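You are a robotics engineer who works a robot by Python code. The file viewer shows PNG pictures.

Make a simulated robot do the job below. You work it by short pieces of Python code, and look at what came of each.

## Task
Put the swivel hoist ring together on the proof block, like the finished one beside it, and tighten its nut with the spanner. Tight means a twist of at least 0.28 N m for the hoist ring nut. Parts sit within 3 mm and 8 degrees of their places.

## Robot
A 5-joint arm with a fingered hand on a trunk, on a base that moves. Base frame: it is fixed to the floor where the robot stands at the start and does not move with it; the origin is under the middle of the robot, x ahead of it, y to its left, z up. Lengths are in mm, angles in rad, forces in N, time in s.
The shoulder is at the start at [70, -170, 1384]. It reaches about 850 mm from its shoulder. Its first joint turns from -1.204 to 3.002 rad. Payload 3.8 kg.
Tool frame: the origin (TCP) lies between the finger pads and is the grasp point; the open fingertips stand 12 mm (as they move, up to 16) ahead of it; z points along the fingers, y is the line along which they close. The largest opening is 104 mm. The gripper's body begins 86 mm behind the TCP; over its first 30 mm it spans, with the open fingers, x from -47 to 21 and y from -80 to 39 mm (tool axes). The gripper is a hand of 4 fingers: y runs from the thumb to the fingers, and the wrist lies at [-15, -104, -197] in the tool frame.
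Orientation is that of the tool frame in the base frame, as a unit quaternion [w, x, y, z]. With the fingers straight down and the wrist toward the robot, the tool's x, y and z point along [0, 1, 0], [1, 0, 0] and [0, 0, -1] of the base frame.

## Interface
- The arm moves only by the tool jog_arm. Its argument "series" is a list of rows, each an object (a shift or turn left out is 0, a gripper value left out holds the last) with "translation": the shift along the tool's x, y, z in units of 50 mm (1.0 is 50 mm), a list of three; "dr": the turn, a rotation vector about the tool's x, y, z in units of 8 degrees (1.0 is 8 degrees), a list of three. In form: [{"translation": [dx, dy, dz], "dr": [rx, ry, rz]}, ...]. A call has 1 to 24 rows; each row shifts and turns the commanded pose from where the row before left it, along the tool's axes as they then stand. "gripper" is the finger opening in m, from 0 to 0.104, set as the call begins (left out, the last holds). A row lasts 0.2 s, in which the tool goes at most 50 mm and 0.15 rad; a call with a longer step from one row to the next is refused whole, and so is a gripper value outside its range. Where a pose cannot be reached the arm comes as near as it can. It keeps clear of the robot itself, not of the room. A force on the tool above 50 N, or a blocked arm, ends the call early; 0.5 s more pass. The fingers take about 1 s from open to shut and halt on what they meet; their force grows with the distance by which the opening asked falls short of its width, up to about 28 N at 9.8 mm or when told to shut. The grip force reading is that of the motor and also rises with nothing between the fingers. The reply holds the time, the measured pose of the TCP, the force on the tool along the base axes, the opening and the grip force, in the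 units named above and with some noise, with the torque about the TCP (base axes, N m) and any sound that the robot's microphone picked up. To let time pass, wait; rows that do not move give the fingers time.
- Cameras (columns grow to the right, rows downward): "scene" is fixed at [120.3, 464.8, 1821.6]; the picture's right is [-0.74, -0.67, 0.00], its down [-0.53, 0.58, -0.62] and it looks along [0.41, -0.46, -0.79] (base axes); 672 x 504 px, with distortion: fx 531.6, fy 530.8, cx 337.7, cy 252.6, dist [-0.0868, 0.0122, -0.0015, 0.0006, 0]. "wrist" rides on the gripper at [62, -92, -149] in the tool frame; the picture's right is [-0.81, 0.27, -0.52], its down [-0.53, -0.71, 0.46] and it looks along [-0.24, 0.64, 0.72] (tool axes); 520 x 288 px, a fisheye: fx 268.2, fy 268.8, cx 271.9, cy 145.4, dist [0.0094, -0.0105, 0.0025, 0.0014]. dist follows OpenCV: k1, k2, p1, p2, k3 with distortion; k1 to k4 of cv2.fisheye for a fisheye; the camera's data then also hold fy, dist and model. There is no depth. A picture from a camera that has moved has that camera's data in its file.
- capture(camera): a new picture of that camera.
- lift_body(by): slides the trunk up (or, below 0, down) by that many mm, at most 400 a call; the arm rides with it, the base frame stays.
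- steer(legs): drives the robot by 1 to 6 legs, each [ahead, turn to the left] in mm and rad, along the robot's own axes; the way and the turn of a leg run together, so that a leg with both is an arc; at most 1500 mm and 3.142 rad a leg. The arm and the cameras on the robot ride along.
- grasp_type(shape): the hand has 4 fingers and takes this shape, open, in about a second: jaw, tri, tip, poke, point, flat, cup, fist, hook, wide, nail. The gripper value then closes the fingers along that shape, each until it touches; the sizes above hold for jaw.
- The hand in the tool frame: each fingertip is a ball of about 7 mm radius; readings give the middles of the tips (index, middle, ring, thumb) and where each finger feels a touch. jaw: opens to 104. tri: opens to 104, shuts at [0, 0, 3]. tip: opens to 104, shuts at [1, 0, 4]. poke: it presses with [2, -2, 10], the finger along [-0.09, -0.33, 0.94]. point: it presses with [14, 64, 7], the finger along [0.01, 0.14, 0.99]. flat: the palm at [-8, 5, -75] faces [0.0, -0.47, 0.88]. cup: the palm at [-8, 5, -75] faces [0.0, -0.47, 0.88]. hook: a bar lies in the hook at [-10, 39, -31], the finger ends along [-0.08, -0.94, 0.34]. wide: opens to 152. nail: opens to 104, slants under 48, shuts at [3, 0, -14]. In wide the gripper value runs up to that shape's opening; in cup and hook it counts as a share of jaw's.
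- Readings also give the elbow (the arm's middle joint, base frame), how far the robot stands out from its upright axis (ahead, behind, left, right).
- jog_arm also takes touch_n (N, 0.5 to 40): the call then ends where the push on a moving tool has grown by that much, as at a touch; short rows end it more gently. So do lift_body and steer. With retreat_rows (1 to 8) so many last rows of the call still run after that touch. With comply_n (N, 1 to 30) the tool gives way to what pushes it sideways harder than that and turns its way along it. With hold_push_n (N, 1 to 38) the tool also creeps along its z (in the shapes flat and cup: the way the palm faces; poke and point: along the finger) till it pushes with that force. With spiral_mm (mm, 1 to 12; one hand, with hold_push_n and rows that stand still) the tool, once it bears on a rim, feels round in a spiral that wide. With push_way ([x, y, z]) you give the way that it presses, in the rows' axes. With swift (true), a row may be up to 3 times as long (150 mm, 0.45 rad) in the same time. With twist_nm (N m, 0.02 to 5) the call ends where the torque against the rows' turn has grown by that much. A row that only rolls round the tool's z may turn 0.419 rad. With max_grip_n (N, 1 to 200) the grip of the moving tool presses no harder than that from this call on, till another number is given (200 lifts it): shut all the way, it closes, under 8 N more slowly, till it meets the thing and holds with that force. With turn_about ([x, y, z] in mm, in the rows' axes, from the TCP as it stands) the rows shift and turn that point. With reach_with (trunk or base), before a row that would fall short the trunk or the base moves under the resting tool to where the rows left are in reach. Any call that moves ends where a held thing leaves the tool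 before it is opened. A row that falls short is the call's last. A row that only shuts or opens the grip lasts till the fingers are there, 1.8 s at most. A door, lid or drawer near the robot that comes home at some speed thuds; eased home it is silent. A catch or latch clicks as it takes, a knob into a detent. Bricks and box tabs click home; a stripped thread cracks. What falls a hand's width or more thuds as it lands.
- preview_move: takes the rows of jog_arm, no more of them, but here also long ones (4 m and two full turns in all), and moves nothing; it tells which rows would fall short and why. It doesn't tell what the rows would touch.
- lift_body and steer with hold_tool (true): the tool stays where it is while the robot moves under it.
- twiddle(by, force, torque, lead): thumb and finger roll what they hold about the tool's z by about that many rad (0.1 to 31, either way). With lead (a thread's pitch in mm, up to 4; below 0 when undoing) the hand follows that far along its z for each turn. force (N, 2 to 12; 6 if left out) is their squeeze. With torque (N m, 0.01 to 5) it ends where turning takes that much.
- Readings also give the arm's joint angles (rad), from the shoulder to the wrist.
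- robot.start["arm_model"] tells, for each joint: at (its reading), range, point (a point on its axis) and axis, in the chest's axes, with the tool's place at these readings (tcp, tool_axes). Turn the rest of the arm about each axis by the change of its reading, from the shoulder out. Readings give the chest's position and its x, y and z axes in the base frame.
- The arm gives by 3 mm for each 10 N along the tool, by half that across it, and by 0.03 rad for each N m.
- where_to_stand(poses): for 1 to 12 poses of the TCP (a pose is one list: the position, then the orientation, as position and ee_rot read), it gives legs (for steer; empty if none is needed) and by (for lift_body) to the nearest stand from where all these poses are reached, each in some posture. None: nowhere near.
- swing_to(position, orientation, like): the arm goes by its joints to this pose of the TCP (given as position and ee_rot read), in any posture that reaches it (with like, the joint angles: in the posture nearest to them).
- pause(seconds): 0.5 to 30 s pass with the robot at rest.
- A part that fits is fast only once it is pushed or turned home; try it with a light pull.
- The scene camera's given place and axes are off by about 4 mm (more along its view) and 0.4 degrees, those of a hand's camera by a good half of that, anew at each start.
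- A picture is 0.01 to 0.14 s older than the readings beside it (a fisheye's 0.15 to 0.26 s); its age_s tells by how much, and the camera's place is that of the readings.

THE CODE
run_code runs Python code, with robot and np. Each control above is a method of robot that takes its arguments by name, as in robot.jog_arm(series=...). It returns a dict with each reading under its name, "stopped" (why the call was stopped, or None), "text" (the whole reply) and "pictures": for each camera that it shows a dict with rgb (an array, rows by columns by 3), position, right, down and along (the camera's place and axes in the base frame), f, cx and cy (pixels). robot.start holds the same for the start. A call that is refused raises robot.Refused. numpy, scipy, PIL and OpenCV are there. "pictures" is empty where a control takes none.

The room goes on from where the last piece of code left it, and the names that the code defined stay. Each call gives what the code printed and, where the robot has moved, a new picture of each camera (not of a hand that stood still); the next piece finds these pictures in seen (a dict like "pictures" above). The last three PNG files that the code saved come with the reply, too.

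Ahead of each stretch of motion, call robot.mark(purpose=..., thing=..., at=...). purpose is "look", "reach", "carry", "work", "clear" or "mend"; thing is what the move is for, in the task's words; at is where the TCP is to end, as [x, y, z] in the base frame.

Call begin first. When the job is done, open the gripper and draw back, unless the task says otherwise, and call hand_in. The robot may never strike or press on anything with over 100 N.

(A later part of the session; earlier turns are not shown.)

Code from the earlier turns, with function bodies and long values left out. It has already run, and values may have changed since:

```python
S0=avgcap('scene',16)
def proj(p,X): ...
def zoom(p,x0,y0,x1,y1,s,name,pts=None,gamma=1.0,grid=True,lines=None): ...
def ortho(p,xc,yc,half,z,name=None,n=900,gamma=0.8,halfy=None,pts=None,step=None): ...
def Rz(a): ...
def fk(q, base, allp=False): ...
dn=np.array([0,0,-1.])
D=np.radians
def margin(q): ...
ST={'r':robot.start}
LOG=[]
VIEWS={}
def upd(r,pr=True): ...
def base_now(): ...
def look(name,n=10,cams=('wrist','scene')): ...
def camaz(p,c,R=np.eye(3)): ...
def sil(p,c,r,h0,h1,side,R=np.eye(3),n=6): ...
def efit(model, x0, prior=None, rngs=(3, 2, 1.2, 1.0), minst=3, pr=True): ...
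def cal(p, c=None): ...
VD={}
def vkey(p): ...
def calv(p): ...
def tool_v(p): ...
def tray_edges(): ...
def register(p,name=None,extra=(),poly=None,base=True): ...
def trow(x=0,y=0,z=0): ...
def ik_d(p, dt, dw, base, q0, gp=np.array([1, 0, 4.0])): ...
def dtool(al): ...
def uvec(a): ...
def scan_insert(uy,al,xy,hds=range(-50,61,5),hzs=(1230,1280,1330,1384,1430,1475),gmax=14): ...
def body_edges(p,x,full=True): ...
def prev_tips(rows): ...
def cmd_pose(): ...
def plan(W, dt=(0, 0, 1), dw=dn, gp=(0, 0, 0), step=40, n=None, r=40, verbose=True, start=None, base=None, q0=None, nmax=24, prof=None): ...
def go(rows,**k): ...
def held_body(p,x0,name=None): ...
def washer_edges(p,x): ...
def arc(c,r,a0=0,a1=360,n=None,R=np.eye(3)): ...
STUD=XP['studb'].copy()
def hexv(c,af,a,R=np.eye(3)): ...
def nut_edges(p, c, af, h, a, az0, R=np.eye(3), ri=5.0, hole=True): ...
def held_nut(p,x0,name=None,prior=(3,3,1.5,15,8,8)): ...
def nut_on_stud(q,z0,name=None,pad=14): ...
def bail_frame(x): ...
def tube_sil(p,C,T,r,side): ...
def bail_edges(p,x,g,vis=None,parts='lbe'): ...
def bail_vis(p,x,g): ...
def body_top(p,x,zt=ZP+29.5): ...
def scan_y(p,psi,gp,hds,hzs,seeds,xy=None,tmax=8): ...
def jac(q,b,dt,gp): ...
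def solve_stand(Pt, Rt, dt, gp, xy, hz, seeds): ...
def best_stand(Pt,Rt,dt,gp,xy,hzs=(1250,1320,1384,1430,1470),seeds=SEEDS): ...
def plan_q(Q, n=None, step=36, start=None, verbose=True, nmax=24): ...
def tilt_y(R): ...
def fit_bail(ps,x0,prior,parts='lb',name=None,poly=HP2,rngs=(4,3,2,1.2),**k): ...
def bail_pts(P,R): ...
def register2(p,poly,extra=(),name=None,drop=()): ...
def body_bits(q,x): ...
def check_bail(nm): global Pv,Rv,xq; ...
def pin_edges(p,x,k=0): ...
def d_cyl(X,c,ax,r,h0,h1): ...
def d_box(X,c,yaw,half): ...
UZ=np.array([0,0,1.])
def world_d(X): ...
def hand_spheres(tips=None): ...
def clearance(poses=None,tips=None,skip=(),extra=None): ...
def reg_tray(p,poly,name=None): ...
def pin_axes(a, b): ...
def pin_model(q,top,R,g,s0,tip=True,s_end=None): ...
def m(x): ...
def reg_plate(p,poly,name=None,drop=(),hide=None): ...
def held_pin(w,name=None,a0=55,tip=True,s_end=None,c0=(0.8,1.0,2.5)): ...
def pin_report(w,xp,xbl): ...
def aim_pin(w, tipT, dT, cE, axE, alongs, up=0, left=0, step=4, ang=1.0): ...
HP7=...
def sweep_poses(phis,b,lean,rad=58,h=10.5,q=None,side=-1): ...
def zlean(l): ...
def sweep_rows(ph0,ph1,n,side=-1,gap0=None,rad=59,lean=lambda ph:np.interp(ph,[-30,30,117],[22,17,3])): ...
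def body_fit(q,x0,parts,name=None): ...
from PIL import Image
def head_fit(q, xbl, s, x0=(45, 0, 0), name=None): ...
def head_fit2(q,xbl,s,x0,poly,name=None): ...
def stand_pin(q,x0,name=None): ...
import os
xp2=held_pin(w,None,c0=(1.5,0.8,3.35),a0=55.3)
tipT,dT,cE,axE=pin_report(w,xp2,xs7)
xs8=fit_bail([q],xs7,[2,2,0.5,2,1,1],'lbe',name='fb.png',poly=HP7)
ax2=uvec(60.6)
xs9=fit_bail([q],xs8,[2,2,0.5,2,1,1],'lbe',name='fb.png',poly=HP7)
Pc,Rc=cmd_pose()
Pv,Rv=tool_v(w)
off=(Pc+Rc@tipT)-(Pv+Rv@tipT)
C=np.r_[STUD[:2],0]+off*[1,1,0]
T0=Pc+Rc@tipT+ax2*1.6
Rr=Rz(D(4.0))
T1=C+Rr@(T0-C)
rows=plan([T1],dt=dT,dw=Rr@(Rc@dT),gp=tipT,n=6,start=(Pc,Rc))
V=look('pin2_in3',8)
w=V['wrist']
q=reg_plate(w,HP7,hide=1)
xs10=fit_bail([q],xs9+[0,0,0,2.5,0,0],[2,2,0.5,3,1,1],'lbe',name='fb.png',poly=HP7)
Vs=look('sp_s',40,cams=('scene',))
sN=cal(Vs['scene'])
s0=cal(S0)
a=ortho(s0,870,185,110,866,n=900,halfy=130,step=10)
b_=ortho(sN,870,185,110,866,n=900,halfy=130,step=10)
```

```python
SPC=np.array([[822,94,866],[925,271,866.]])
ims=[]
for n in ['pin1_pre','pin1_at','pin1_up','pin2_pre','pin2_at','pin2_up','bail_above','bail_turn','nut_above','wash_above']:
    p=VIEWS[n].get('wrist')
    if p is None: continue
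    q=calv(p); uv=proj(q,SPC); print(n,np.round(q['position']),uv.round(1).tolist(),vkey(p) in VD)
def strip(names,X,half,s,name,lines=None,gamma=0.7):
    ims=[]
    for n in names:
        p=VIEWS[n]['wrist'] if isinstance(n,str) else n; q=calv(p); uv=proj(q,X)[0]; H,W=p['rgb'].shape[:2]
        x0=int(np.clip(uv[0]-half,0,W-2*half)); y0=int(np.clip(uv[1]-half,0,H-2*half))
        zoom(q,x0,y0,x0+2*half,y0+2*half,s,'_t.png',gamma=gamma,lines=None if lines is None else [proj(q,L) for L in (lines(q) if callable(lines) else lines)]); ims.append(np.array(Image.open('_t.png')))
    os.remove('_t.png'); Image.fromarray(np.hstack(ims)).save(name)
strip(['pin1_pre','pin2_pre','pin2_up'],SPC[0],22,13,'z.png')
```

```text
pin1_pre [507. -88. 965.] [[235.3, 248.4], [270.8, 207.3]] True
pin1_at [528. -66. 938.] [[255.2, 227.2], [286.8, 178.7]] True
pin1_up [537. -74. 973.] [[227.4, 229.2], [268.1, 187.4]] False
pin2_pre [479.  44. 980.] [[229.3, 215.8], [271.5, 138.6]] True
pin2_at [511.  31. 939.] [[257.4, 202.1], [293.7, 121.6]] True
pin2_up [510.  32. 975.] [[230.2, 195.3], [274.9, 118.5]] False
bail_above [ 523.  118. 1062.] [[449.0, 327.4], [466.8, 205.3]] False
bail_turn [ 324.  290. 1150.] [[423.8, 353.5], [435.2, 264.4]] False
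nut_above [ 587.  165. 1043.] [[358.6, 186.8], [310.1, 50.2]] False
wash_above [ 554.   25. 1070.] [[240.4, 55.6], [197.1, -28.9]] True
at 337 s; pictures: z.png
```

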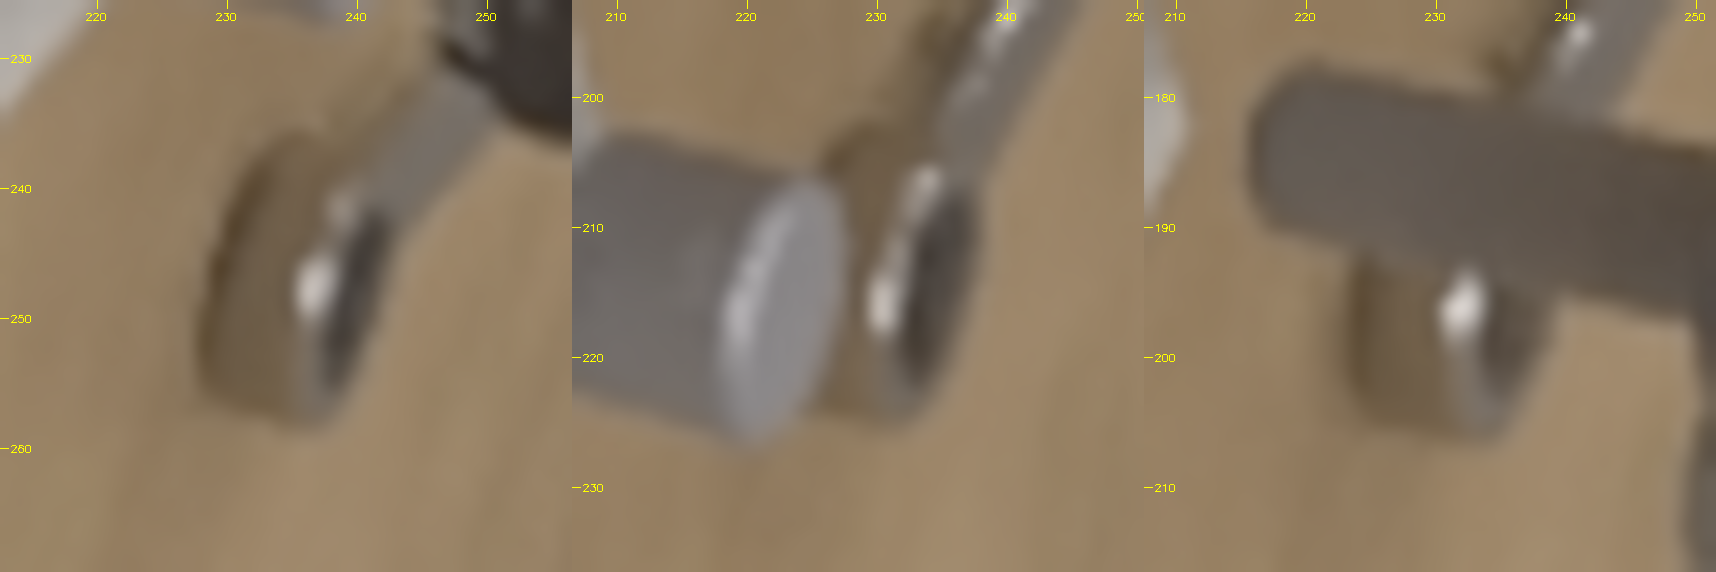

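```python
q1=calv(VIEWS['pin1_pre']['wrist']); q2=calv(VIEWS['pin2_pre']['wrist']); q3=calv(VIEWS['pin2_up']['wrist']); q4=calv(VIEWS['wash_above']['wrist'])
def ringm(x):
    c=np.array(x[:3]); ro,h,ri=x[3:6]; out=[]
    for p in (q1,q2,q4,sN):
        az=camaz(p,c)
        if p is not q2:
            out+=[(p,arc(c-UZ*h,ro,az-70,az+70,n=8))]
        out+=[(p,arc(c,ro-0.3,az+110,az+250,n=10) if p is q4 else arc(c,ro-0.3,az+(95 if p is sN else 100),az+180,n=6)),(p,arc(c,ri,az-60,az+60,n=6))]
        if p is not sN and p is not q2: out+=[(p,sil(p,c,ro,-h+2,-2,1))]
        if p is sN or p is q4: out+=[(p,arc(c,ri,az+100,az+260,n=8))]
    return out
xr=efit(ringm,[819,96,872,15,11,10.8],prior=[3,3,2,1,1,0.5],rngs=(3,2,1.2),minst=2)
L=lambda p:[X for pp,(X,_) in ringm(xr) if pp is p]
ims=[]
for p in (q1,q2,q4,sN):
    uv=proj(p,xr[:3])[0]; hf=12 if p is sN else 24; zoom(p,int(uv[0])-hf,int(uv[1])-hf,int(uv[0])+hf,int(uv[1])+hf,216//hf,'_t.png',gamma=0.7,lines=[proj(p,X) for X in L(p)]); ims.append(np.array(Image.open('_t.png')))
os.remove('_t.png'); Image.fromarray(np.hstack(ims)).save('z.png')
print([ (n,proj(calv(VIEWS[n]['wrist']),[xr[:3],[870,183,868]]).round().tolist(),np.round(VIEWS[n]['wrist']['position'])) for n in VIEWS if 'wrist' in VIEWS[n] and 0<proj(calv(VIEWS[n]['wrist']),[870,183,868])[0][1]<288 and 0<proj(calv(VIEWS[n]['wrist']),[870,183,868])[0][0]<300])
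```

```text
fit [822.7   96.82 871.52  15.38  11.58  10.52] rms 0.38 px n 91
[('wash_above', [[241.0, 51.0], [214.0, 5.0]], array([ 552.,   28., 1073.])), ('bail_left', [[284.0, 102.0], [281.0, 73.0]], array([ 388.,  -94., 1028.])), ('pin1_pre', [[240.0, 248.0], [258.0, 223.0]], array([503., -90., 964.])), ('pin1_at', [[260.0, 227.0], [276.0, 197.0]], array([524., -67., 937.])), ('pin1_grip', [[260.0, 227.0], [276.0, 197.0]], array([524., -67., 937.])), ('pin1_up', [[232.0, 229.0], [253.0, 203.0]], array([533., -76., 972.])), ('ref_front', [[83.0, 109.0], [53.0, 116.0]], array([ 391.,  -89., 1123.])), ('pin2_pre', [[234.0, 215.0], [255.0, 170.0]], array([475.,  45., 981.])), ('pin2_at', [[262.0, 201.0], [280.0, 153.0]], array([506.,  33., 938.])), ('pin2_grip', [[262.0, 203.0], [280.0, 154.0]], array([506.,  33., 938.])), ('pin2_up', [[235.0, 194.0], [258.0, 149.0]], array([506.,  32., 974.])), ('pin2_high', [[54.0, 73.0], [36.0, 75.0]], array([ 328., -266., 1092.])), ('pin2_near', [[61.0, 66.0], [43.0, 67.0]], array([ 316., -252., 1057.])), ('pin2_in1', [[62.0, 67.0], [43.0, 69.0]], array([ 320., -238., 1055.])), ('pin2_in2', [[67.0, 69.0], [47.0, 70.0]], array([ 329., -216., 1051.])), ('pin2_in3', [[83.0, 69.0], [63.0, 68.0]], array([ 320., -220., 1042.]))]
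at 337 s; pictures: z.png
```

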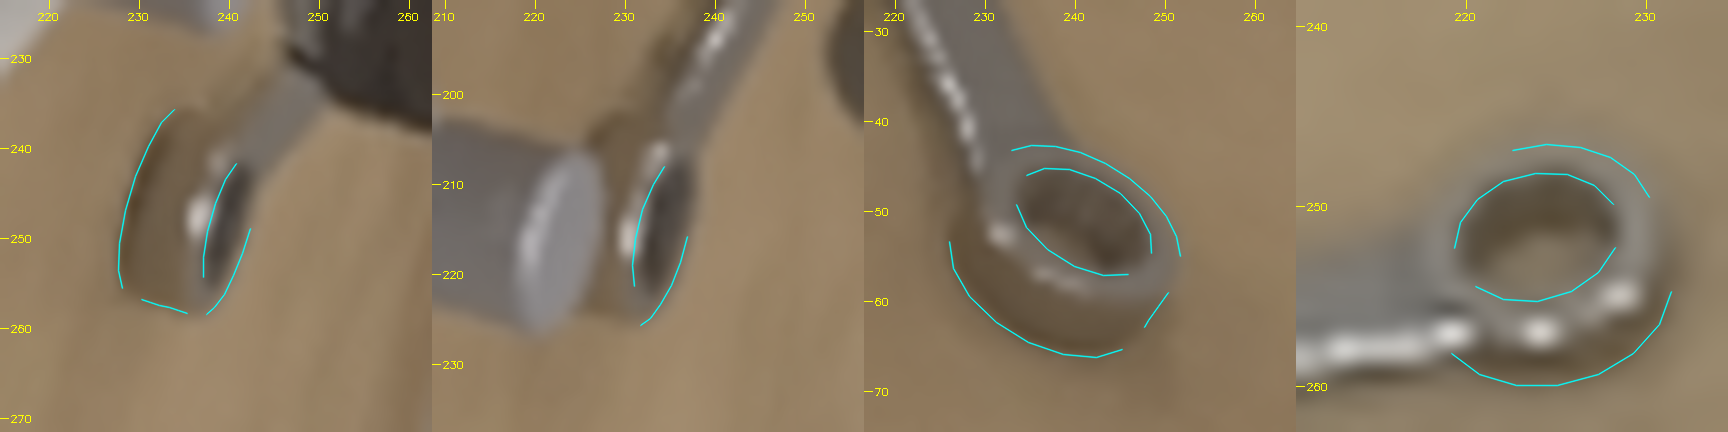

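```python
for l in LOG:
    if 'roll' in l['text'] or 'twist' in l['text'] or 'stroke' in l['text']:
        print(l['clock'],l['position'],[x for x in l['text'].split('\n') if any(k in x for k in ('roll','twist','stroke','torque','sound'))])
a=ortho(sN,922,262,36,868,n=720,step=10); 
b_=ortho(calv(VIEWS['wash_above']['wrist']),845,135,50,869,n=720,step=10)
Image.fromarray(np.hstack([a,b_])).save('o.png')
strip(['pin2_pre','pin2_up','bail_left'],np.array([900,230,868.]),36,8,'z.png')
```

```text
116.8 [460.4, -192.8, 914.5] ['ft_torque: [0.01, -0.03, 0.0]', 'fingers rolled: 12.566', 'strokes: 20']
157.2 [460.4, -193.4, 909.3] ['ft_torque: [0.01, -0.04, -0.03]', 'fingers rolled: 10.961', 'strokes: 19']
188.5 [460.1, -193.4, 909.1] ['ft_torque: [-0.01, 0.01, 0.01]', 'fingers rolled: 6.946', 'strokes: 14']
at 337 s; pictures: o.png, z.png
```

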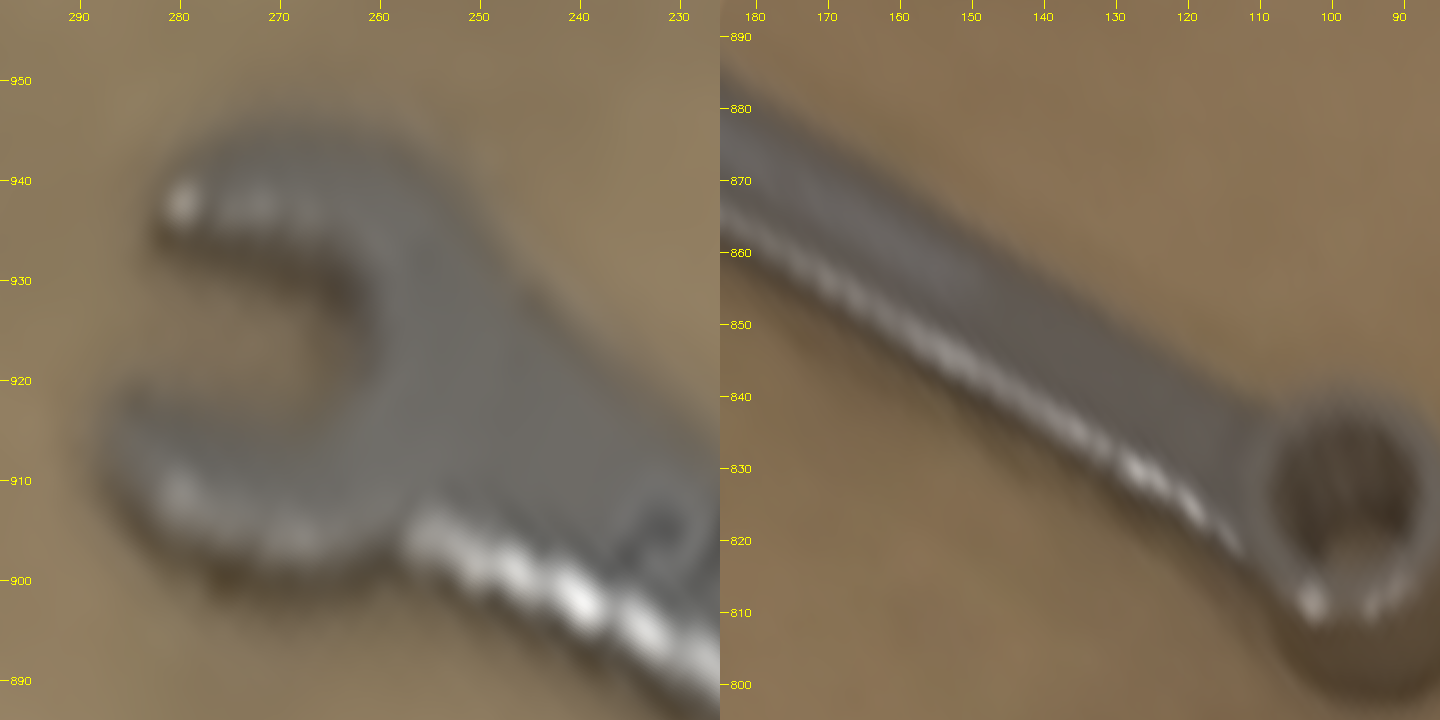

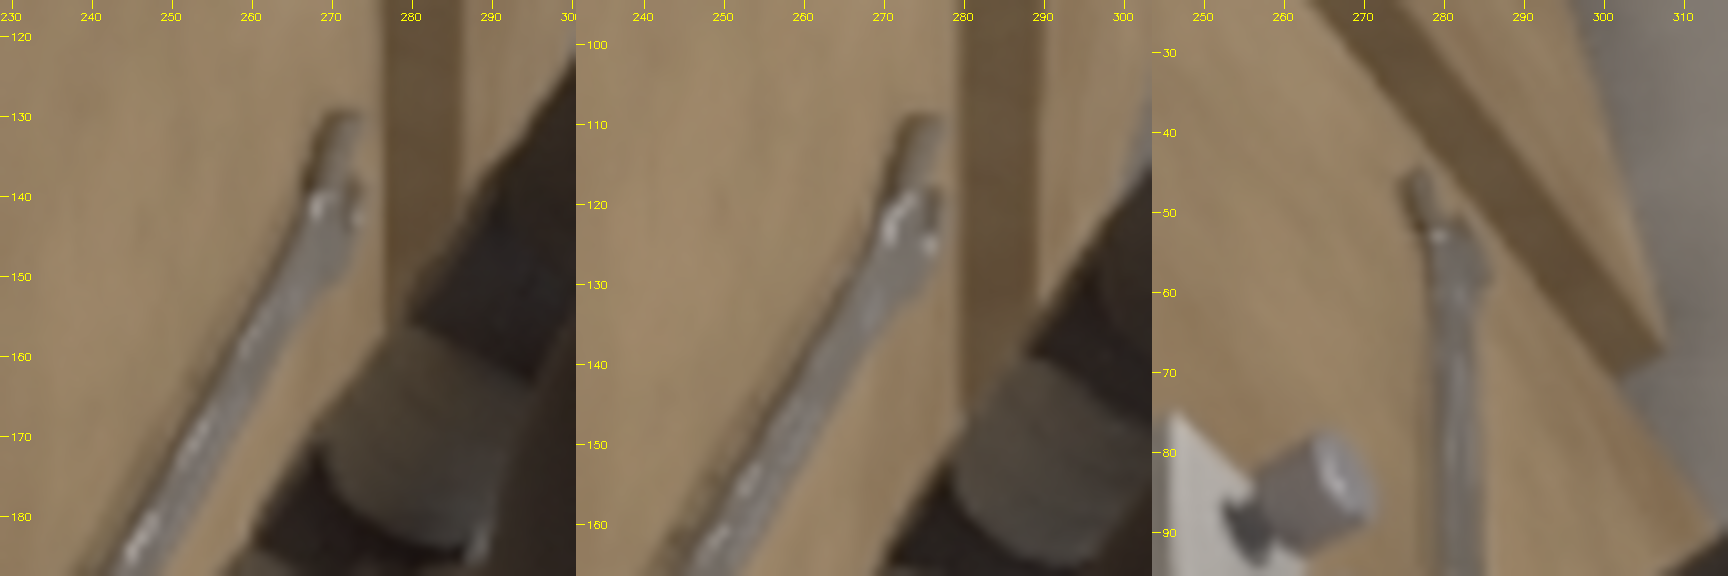

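```python
for l in LOG:
    if l['clock'] in (157.2,188.5): print({k:v for k,v in l.items() if k in ('stopped',) or 'why' in k or 'end' in k}); print([x for x in l['text'].split('\n')][-6:])
b0=base_now(); GN=np.array([2.2,-0.4,-7.1])
RC=np.array([822.7,96.8]); OC=np.array([925.,270.]); HY=np.degrees(np.arctan2(*(OC-RC)[::-1])); print(HY,np.linalg.norm(OC-RC))
GS=np.r_[RC+uvec(HY)[:2]*107,861.]
def psi_of(R): return np.degrees(np.arctan2(R[1,1],R[0,1]))
seeds=[np.array(s) for s in ([-0.7,0.8,1.7,-0.2,1.1],[0,0.1,1.7,-1.0,0],[0,0.6,1.7,-1.4,1.3],[0.2,0.3,1.2,-0.8,0.0])]
def sols(p,dt,b,gp=GN):
    out=[]
    for s in seeds:
        qq,e,sv=ik_d(p,dt,dn,b,s,gp)
        if e<0.05 and qq[1]>-0.17 and not any(np.abs(qq-x[0]).max()<0.03 for x in out): out.append((qq,sv,psi_of(fk(qq,b)[1])))
    return out
import time; t0=time.time()
for al in (-15,0,15,30):
    for hz in (1300,1384,1470):
        line=[]
        for h in (20,30,40,50,60,70,80):
            b=np.r_[b0[:2],D(h),hz]; line.append('%d:'%h+'/'.join('%.0f(m%.2f)'%(x[2],margin(x[0])) for x in sols(GS,dtool(al),b)))
        print(al,hz,' '.join(line))
print(time.time()-t0)
```

```text
{'stopped': None}
['robot x, y, heading: [128.0, 51.2, 0.001]', 'stands out: [398.0, 272.0, 309.0, 332.0]', 'chest position: [126.4, 50.0, 1428.4]', 'chest axes: [[1.0, 0.0044, 0.0001], [-0.0044, 1.0, 0.0002], [-0.0001, -0.0002, 1.0]]', 'fingers rolled: 10.961', 'strokes: 19']
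{'stopped': None}
['robot x, y, heading: [128.0, 51.2, 0.001]', 'stands out: [398.0, 272.0, 309.0, 332.0]', 'chest position: [126.4, 50.0, 1428.4]', 'chest axes: [[1.0, 0.0044, 0.0001], [-0.0044, 1.0, 0.0002], [-0.0001, -0.0002, 1.0]]', 'fingers rolled: 6.946', 'strokes: 14']
59.43191951561875 201.155487123767
-15 1300 20:3(m0.37) 30:-3(m0.56) 40:-11(m0.74) 50:-21(m0.87) 60:-40(m0.67) 70:-80(m0.37) 80:28(m0.26)/-101(m0.14)
-15 1384 20: 30: 40:-7(m0.55) 50:-14(m0.78) 60:-26(m0.89) 70:-53(m0.78) 80:-78(m0.14)
-15 1470 20: 30: 40: 50: 60: 70: 80:
0 1300 20: 30:17(m0.54) 40:8(m0.72) 50:-4(m0.84) 60:-25(m0.64) 70:-65(m0.42) 80:41(m0.15)/-80(m0.06)
0 1384 20: 30: 40:12(m0.38) 50:3(m0.68) 60:-11(m0.78) 70:-40(m0.59) 80:-54(m0.00)
0 1470 20: 30: 40: 50: 60: 70: 80:
15 1300 20: 30:38(m0.52) 40:31(m0.71) 50:20(m0.90) 60:3(m0.74) 70:-31(m0.51) 80:76(m0.27)/-53(m0.19)
15 1384 20: 30: 40:34(m0.42) 50:26(m0.69) 60:15(m0.80) 70:-7(m0.69) 80:-29(m0.15)
15 1470 20: 30: 40: 50: 60: 70: 80:
30 1300 20:59(m0.33) 30:55(m0.51) 40:50(m0.70) 50:43(m0.90) 60:33(m0.93) 70:9(m0.68) 80:54(m0.07)/-25(m0.52)
30 1384 20: 30: 40:53(m0.60) 50:48(m0.80) 60:43(m0.91) 70:32(m0.94) 80:1(m0.60)
30 1470 20: 30: 40: 50: 60: 70: 80:
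3.4937806129455566
at 337 s; pictures: none, as the robot has not moved
```

```python
def arc_pt(psi,L=94,z=917.): return np.r_[STUD[:2]-L*uvec(psi+90)[:2],z]
res=[]
for al in (-30,-15,0,15,30):
    for hz in (1300,1384,1440,1480):
        for h in range(-40,61,10):
            b=np.r_[b0[:2],D(h),hz]
            for ps0 in (48,-12,-72):
                for qq,sv,ps in sols(arc_pt(ps0-15),dtool(al),b):
                    if abs((ps-(ps0-15)+180)%360-180)>22: continue
                    mm=[];ms=[];svs=[];j2=[]
                    for d in (0,15,30,45,60):
                        q_,e,sv=ik_d(arc_pt(ps0-d),dtool(al),dn,b,qq,GN); mm.append((psi_of(fk(q_,b)[1])-(ps0-d)+180)%360-180 if e<0.05 else 99); ms.append(margin(q_)); svs.append(sv); j2.append(q_[1])
                    res.append((al,hz,h,ps0,np.round(mm),min(ms),min(svs),min(j2),qq))
for r_ in sorted(res,key=lambda t:np.ptp(t[4][:4])+0.3*abs(t[4][:4].mean()))[:45]: print(r_[:4],r_[4],'m %.2f sv %.0f j2 %.2f'%r_[5:8],r_[8])
```

```text
(0, 1440, 40, -72) [-19. -10.   0.  11.  99.] m 0.00 sv 101 j2 0.34 [-0.93  0.46  2.17 -1.79  2.68]
(0, 1480, 40, -72) [-24. -15.  -4.   8.  20.] m 0.06 sv 112 j2 0.29 [-0.85  0.4   2.01 -1.72  2.7 ]
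(30, 1440, 40, -12) [-31. -21. -11.  -1.   8.] m 0.09 sv 94 j2 0.52 [-0.95  0.72  2.02 -1.66  1.82]
(15, 1480, 40, -72) [-5.  5. 16. 27. 40.] m 0.02 sv 118 j2 0.32 [-0.81  0.42  1.99 -1.77  2.26]
(0, 1480, 50, -72) [-17.  -6.   6.  19.  34.] m 0.09 sv 119 j2 0.33 [-1.    0.41  2.01 -1.59  2.78]
(30, 1480, 50, -12) [-31. -20.  -9.   2.  13.] m 0.14 sv 124 j2 0.46 [-1.01  0.62  1.84 -1.5   1.94]
(30, 1480, 60, -12) [-28. -16.  -5.   7.  19.] m 0.00 sv 138 j2 0.43 [-1.14  0.57  1.8  -1.38  2.06]
(30, 1300, -20, 48) [-29. -18.  -5.   8.  21.] m 0.16 sv 120 j2 -0.10 [-0.03 -0.04  2.18 -1.34 -0.81]
(30, 1384, -20, 48) [-30. -18.  -5.   8.  23.] m 0.32 sv 134 j2 -0.09 [-0.11 -0.03  1.95 -1.03 -0.81]
(15, 1480, 50, -72) [ 2. 14. 26. 39. 54.] m 0.12 sv 126 j2 0.36 [-0.97  0.43  2.   -1.64  2.34]
(30, 1300, -10, 48) [-33. -21.  -8.   6.  21.] m 0.09 sv 93 j2 0.16 [-0.14  0.24  2.27 -1.35 -0.44]
(30, 1440, -20, 48) [-31. -18.  -5.   9.  23.] m 0.33 sv 142 j2 -0.08 [-0.13 -0.03  1.77 -0.84 -0.8 ]
(30, 1480, -20, 48) [-31. -18.  -5.   9.  23.] m 0.33 sv 143 j2 -0.07 [-0.11 -0.02  1.61 -0.69 -0.8 ]
(30, 1384, -10, 48) [-31. -18.  -4.  10.  26.] m 0.35 sv 117 j2 0.14 [-0.22  0.2   2.03 -1.02 -0.49]
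(15, 1440, 50, -72) [ 6. 18. 30. 43. 58.] m 0.02 sv 116 j2 0.40 [-1.07  0.5   2.16 -1.7   2.35]
(30, 1480, -10, 48) [-29. -16.  -2.  13.  28.] m 0.51 sv 131 j2 0.11 [-0.21  0.16  1.69 -0.68 -0.55]
(30, 1440, -10, 48) [-30. -17.  -3.  12.  28.] m 0.52 sv 127 j2 0.12 [-0.23  0.18  1.84 -0.82 -0.52]
(-30, 1480, 60, 48) [-16.  -3.  11.  28.  46.] m 0.23 sv 26 j2 0.56 [-0.82  0.64  0.33  1.31  1.36]
(-30, 1480, 50, 48) [-20.  -5.  10.  26.  43.] m 0.14 sv 73 j2 0.69 [-0.92  0.77  0.75  1.03  1.39]
(30, 1480, 0, 48) [-26. -12.   4.  20.  38.] m 0.58 sv 112 j2 0.31 [-0.35  0.36  1.74 -0.62 -0.29]
(0, 1440, -30, -12) [-14.  -0.  15.  31.  48.] m 0.27 sv 117 j2 -0.13 [-0.21 -0.05  1.9  -1.05 -0.08]
(30, 1440, 0, 48) [-27. -13.   3.  20.  39.] m 0.52 sv 96 j2 0.35 [-0.38  0.41  1.9  -0.76 -0.23]
(0, 1480, -30, -12) [-15.  -0.  15.  31.  48.] m 0.28 sv 124 j2 -0.12 [-0.21 -0.04  1.76 -0.91 -0.07]
(0, 1384, -30, -12) [-14.   0.  16.  32.  49.] m 0.25 sv 108 j2 -0.16 [-0.19 -0.05  2.08 -1.25 -0.09]
(-15, 1440, -30, -12) [-35. -21.  -6.  10.  27.] m 0.30 sv 126 j2 -0.10 [-0.26 -0.02  1.91 -0.96  0.39]
(-15, 1480, -30, -12) [-35. -21.  -6.  10.  26.] m 0.31 sv 132 j2 -0.09 [-0.25 -0.02  1.76 -0.82  0.39]
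(15, 1480, 60, -72) [ 7. 19. 33. 48. 64.] m 0.00 sv 133 j2 0.37 [-1.1   0.4   1.98 -1.51  2.44]
(-15, 1384, -30, -12) [-35. -21.  -6.  11.  27.] m 0.28 sv 116 j2 -0.12 [-0.25 -0.02  2.09 -1.16  0.39]
(30, 1384, 0, 48) [-29. -15.   0.  19.  42.] m 0.35 sv 46 j2 0.40 [-0.39  0.48  2.09 -0.96 -0.13]
(0, 1300, -30, -12) [-13.   1.  17.  34.  52.] m 0.03 sv 96 j2 -0.18 [-0.09 -0.06  2.31 -1.58 -0.1 ]
(0, 1300, -20, -12) [-20.  -5.  11.  29.  99.] m 0.00 sv 94 j2 0.07 [-0.19  0.19  2.39 -1.58  0.31]
(0, 1440, -20, -12) [-16.  -1.  15.  32.  50.] m 0.41 sv 117 j2 0.06 [-0.31  0.14  1.97 -1.03  0.23]
(-30, 1440, 60, 48) [-3. 10. 25. 42. 59.] m 0.02 sv 55 j2 0.66 [-1.02  0.75  0.6   1.29  1.28]
(0, 1480, -20, -12) [-15.  -0.  16.  33.  50.] m 0.45 sv 125 j2 0.05 [-0.3   0.13  1.83 -0.89  0.21]
(-15, 1300, -30, -12) [-35. -20.  -5.  12.  29.] m 0.02 sv 102 j2 -0.14 [-0.16 -0.02  2.33 -1.48  0.38]
(-30, 1480, 40, 48) [-30. -14.   3.  19.  36.] m 0.14 sv 98 j2 0.79 [-0.92  0.86  1.01  0.78  1.45]
(0, 1384, -20, -12) [-18.  -3.  14.  31.  49.] m 0.22 sv 106 j2 0.07 [-0.29  0.17  2.16 -1.23  0.27]
(-15, 1480, -20, -12) [-35. -19.  -3.  13.  30.] m 0.48 sv 136 j2 0.08 [-0.34  0.16  1.81 -0.79  0.65]
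(-15, 1440, -20, -12) [-35. -20.  -4.  13.  30.] m 0.43 sv 127 j2 0.10 [-0.36  0.18  1.97 -0.93  0.68]
(-30, 1440, 50, 48) [-8.  7. 23. 39. 99.] m 0.00 sv 81 j2 0.81 [-1.06  0.89  0.87  1.08  1.32]
(-30, 1440, 40, 48) [-17.  -1.  16.  33.  50.] m 0.01 sv 101 j2 0.94 [-1.03  1.    1.08  0.87  1.4 ]
(-15, 1384, -20, -12) [-37. -22.  -5.  12.  30.] m 0.23 sv 112 j2 0.12 [-0.36  0.21  2.16 -1.13  0.73]
(15, 1480, -30, -12) [ 6. 20. 35. 51. 68.] m 0.24 sv 128 j2 -0.16 [-0.22 -0.08  1.76 -0.85 -0.54]
(-30, 1480, 0, -12) [-29. -11.   7.  24.  40.] m 0.36 sv 108 j2 0.48 [-0.68  0.58  1.74 -0.26  1.4 ]
(-15, 1480, -10, -12) [-32. -15.   2.  20.  37.] m 0.53 sv 122 j2 0.26 [-0.47  0.35  1.85 -0.72  0.92]
at 337 s; pictures: none, as the robot has not moved
```

```python
def field(al,hz,xs,ys,be=0):
    dt=dtool(al); dt=np.array([dt[0],np.sin(D(be)),dt[2]]); dt/=np.linalg.norm(dt)
    b=np.array([0,0,0,hz]); print('al',al,'hz',hz,'   y:',' '.join('%9d'%y for y in ys))
    for x in xs:
        print('x %4d'%x,' '*12,' '.join('%9s'%('/'.join('%.0f'%s[2] for s in sols(np.array([x,y,917.]),dt,b) if margin(s[0])>0.05) or '.') for y in ys))
for al in (0,20,-20):
    field(al,1440,range(650,149,-50),range(100,-601,-70))
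```

```text
al 0 hz 1440    y:       100        30       -40      -110      -180      -250      -320      -390      -460      -530      -600
x  650                      .         .        15         6        -4       -13       -22       -31         .         .         .
x  600                      .         .         .         6        -4       -14       -24       -34       -43         .         .
x  550                      .         .         .         7        -4       -15       -26       -37       -48       -57         .
x  500                      .         .         .         7        -4       -16       -28       -40       -53       -65       -71
x  450                      .         .         .         7        -5       -16       -28       -42       -58       -74       -85
x  400                      .         .         .         7        -4       -16       -28       -43       -63       -88      -107
x  350                      .         .         .         6        -4       -14       -26       -41       -68         .      -159
x  300                      .         .         .         5        -3       -12       -21       -33  -72/-110         .         .
x  250                      .         .         .         .        -2        -7       -10        -4     3/-80       -47         .
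x  200                      .         .         .         .        -1        -0         8   23/-126    26/-85    16/-67       -61
x  150                      .         .         .         .         2         9         .      -121       -92    26/-78         .
al 20 hz 1440    y:       100        30       -40      -110      -180      -250      -320      -390      -460      -530      -600
x  650                      .         .         .        32        23        15         6        -2         .         .         .
x  600                      .         .         .        32        23        14         5        -4       -12         .         .
x  550                      .         .         .        33        23        14         4        -6       -15       -24         .
x  500                      .         .         .        33        23        13         3        -7       -18       -29       -36
x  450                      .         .         .        33        23        13         3        -8       -20       -34       -45
x  400                      .         .         .         .        23        14         4        -7       -21       -39       -55
x  350                      .         .         .         .        23        15         7        -3       -19       -46       -78
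x  300                      .         .         .         .        24        18        13         8         2         .      -140
x  250                      .         .         .         .        24        22        23        33    39/-95    33/-44       -26
x  200                      .         .         .         .        25        28        38        54    56/-83       -53       -42
x  150                      .         .         .         .        25        35         .         .       -79       -60       -52
al -20 hz 1440    y:       100        30       -40      -110      -180      -250      -320      -390      -460      -530      -600
x  650                      .         .       -13       -21       -29       -38       -46       -54       -60         .         .
x  600                      .         .       -12       -21       -30       -38       -47       -56       -64       -71         .
x  550                      .         .         .       -21       -30       -39       -48       -58       -67       -76       -81
x  500                      .         .         .       -21       -30       -39       -49       -59       -70       -80       -89
x  450                      .         .         .       -21       -30       -39       -48       -59       -71       -85       -97
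x  400                      .         .         .       -21       -29       -38       -46       -57       -70       -89      -108
x  350                      .         .         .       -22       -29       -35       -42       -50       -63       -91      -134
x  300                      .         .         .       -22       -27       -32       -34       -35       -37       -47         .
x  250                      .         .         .       -24       -25       -26       -22       -15  -16/-155  -24/-109   -40/-88
x  200                      .         .         .       -26       -23       -18        -8        -0   -3/-144  -13/-113  -28/-100
x  150                      .         .         .         .       -20        -9         .         .    6/-140   -5/-118  -22/-108
at 337 s; pictures: none, as the robot has not moved
```

```python
import linecache
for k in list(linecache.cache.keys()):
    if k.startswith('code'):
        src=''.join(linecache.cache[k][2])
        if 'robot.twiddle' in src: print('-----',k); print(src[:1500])
for l in LOG:
    if l['clock'] in (116.8,157.2,188.5): print(l['text'][:300]); print([k for k in l.keys()])
strip(['nut_t1','nut_t2','nut_t3','nut_done'],np.r_[STUD[:2],922],24,9,'z.png')
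```

```text
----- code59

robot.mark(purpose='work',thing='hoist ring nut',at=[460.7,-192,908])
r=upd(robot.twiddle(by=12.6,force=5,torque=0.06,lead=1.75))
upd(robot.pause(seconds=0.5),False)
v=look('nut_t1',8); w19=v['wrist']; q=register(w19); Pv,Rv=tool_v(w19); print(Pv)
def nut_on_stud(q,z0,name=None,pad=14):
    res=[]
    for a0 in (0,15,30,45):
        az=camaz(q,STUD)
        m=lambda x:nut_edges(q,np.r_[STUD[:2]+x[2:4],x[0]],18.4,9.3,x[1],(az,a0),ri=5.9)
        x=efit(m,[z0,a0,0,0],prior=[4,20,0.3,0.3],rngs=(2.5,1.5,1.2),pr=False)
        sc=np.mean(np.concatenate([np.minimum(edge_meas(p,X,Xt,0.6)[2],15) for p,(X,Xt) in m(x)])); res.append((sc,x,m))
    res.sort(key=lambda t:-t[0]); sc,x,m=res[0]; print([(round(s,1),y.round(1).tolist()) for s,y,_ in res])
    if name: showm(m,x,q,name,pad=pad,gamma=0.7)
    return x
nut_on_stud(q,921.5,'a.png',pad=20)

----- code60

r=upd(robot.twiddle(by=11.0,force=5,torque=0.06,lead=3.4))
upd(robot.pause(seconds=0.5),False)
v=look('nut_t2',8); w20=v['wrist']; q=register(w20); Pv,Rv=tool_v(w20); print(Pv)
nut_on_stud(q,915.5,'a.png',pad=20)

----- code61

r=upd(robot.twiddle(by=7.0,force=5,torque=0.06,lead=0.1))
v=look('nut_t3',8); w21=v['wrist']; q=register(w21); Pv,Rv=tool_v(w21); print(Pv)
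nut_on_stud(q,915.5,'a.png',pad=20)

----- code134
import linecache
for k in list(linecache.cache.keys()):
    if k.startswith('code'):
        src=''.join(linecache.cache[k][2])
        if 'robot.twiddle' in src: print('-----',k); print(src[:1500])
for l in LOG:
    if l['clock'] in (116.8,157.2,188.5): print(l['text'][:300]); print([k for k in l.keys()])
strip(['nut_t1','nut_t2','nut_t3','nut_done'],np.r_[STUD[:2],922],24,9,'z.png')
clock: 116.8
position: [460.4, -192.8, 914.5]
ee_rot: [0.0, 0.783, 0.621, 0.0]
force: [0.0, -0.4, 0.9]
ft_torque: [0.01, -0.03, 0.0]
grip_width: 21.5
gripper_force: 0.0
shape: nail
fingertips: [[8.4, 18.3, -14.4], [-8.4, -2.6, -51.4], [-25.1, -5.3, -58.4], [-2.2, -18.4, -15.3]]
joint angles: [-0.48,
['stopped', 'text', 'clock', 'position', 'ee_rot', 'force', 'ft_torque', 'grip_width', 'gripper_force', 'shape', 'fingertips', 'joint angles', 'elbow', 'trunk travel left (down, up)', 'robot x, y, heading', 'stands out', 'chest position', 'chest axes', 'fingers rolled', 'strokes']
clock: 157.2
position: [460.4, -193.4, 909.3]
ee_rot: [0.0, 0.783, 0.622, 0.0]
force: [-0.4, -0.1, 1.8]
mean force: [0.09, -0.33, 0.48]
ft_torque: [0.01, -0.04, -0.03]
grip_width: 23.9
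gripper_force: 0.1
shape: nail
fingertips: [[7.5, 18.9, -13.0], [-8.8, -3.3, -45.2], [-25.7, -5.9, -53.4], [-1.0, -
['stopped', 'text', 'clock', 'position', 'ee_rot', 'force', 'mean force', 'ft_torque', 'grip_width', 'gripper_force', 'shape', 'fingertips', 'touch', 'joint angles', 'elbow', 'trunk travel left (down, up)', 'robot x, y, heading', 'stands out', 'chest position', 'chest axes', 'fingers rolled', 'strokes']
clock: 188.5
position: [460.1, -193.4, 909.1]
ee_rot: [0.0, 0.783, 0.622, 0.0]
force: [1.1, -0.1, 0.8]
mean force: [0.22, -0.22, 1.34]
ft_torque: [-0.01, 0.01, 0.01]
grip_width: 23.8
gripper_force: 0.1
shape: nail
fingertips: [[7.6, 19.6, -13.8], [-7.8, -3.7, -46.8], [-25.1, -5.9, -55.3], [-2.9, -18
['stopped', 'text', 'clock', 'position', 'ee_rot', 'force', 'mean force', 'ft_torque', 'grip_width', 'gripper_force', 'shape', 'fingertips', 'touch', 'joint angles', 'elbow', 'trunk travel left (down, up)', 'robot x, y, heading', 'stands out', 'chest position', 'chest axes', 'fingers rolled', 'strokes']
at 337 s; pictures: z.png
```

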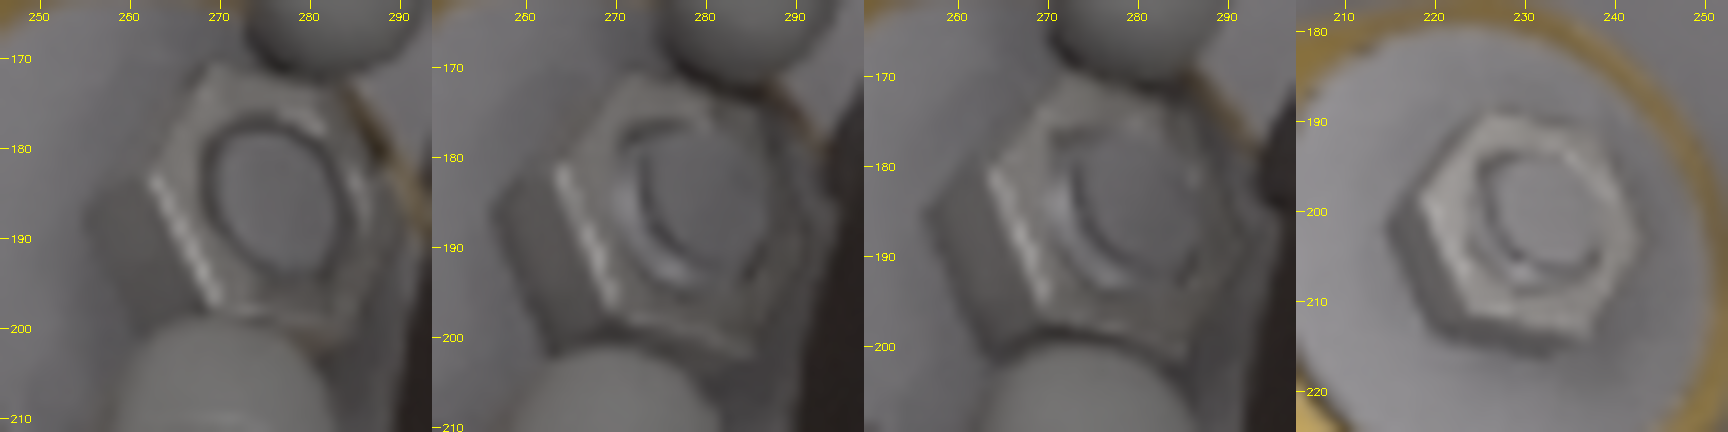

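```python
for n,z0 in (('nut_t1',919.5),('nut_t2',916.3),('nut_t3',916.3),('nut_done',916.3),('pin2_in2',916.3),('pin2_in3',916.3),('p1b',916.3)):
    print(n,end=' '); nut_on_stud(calv(VIEWS[n]['wrist']),z0)
a=VIEWS['pin2_in3']['wrist']; zoom(a,165,128,225,185,12,'_a.png',gamma=0.8)
a=VIEWS['ref_front']['wrist']; uv=proj(calv(a),[770,-215,915])[0]; print(uv)
zoom(VIEWS['pin2_in3']['wrist'],200,22,232,52,684/30,'_b.png',gamma=0.8)
A=np.array(Image.open('_a.png')); B=np.array(Image.open('_b.png')); h=min(len(A),len(B)); Image.fromarray(np.hstack([A[:h],B[:h]])).save('z.png'); os.remove('_a.png'); os.remove('_b.png')
Image.fromarray(a['rgb']).resize((1040,576),Image.BICUBIC).save('w.png')
```

```text
nut_t1 [(np.float32(6.7), [918.3, 44.9, 0.1, 0.3]), (np.float32(6.4), [918.9, 6.9, 0.0, 0.1]), (np.float32(5.8), [918.9, 7.6, 0.0, 0.1]), (np.float32(5.5), [918.5, 26.1, 0.2, 0.3])]
nut_t2 [(np.float32(7.3), [916.0, 3.4, -0.0, -0.0]), (np.float32(7.1), [916.1, 4.5, -0.0, 0.0]), (np.float32(6.4), [915.9, 62.1, -0.1, -0.0]), (np.float32(4.7), [916.2, 20.4, -0.0, 0.0])]
nut_t3 [(np.float32(9.1), [916.1, 2.4, -0.0, 0.0]), (np.float32(8.6), [916.0, 3.0, -0.0, 0.0]), (np.float32(8.4), [916.0, 63.1, -0.1, -0.0]), (np.float32(4.3), [916.0, 26.9, 0.0, 0.0])]
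nut_done [(np.float32(11.5), [915.4, 61.8, -0.3, -0.1]), (np.float32(11.0), [915.4, 1.5, -0.2, -0.1]), (np.float32(10.7), [915.3, 1.8, -0.1, -0.1]), (np.float32(6.3), [914.9, 30.2, 0.1, 0.1])]
pin2_in2 [(np.float32(10.3), [916.2, 1.3, -0.0, 0.9]), (np.float32(9.8), [916.3, 0.5, -0.0, 1.0]), (np.float32(9.6), [916.3, 58.9, -0.0, 0.8]), (np.float32(5.6), [916.5, 24.5, -0.1, 0.3])]
pin2_in3 [(np.float32(8.5), [916.9, 0.8, -0.1, 0.8]), (np.float32(7.8), [916.8, 4.8, -0.1, 0.7]), (np.float32(5.6), [917.1, 55.7, -0.1, 0.1]), (np.float32(5.4), [916.8, 30.9, -0.0, -0.0])]
p1b [(np.float32(10.7), [916.4, 61.4, -0.1, -0.0]), (np.float32(10.4), [916.5, 1.9, -0.0, -0.0]), (np.float32(10.2), [916.5, 1.7, -0.0, -0.0]), (np.float32(5.8), [916.4, 18.2, 0.1, 0.0])]
[242.87  29.38]
at 337 s; pictures: z.png, w.png
```

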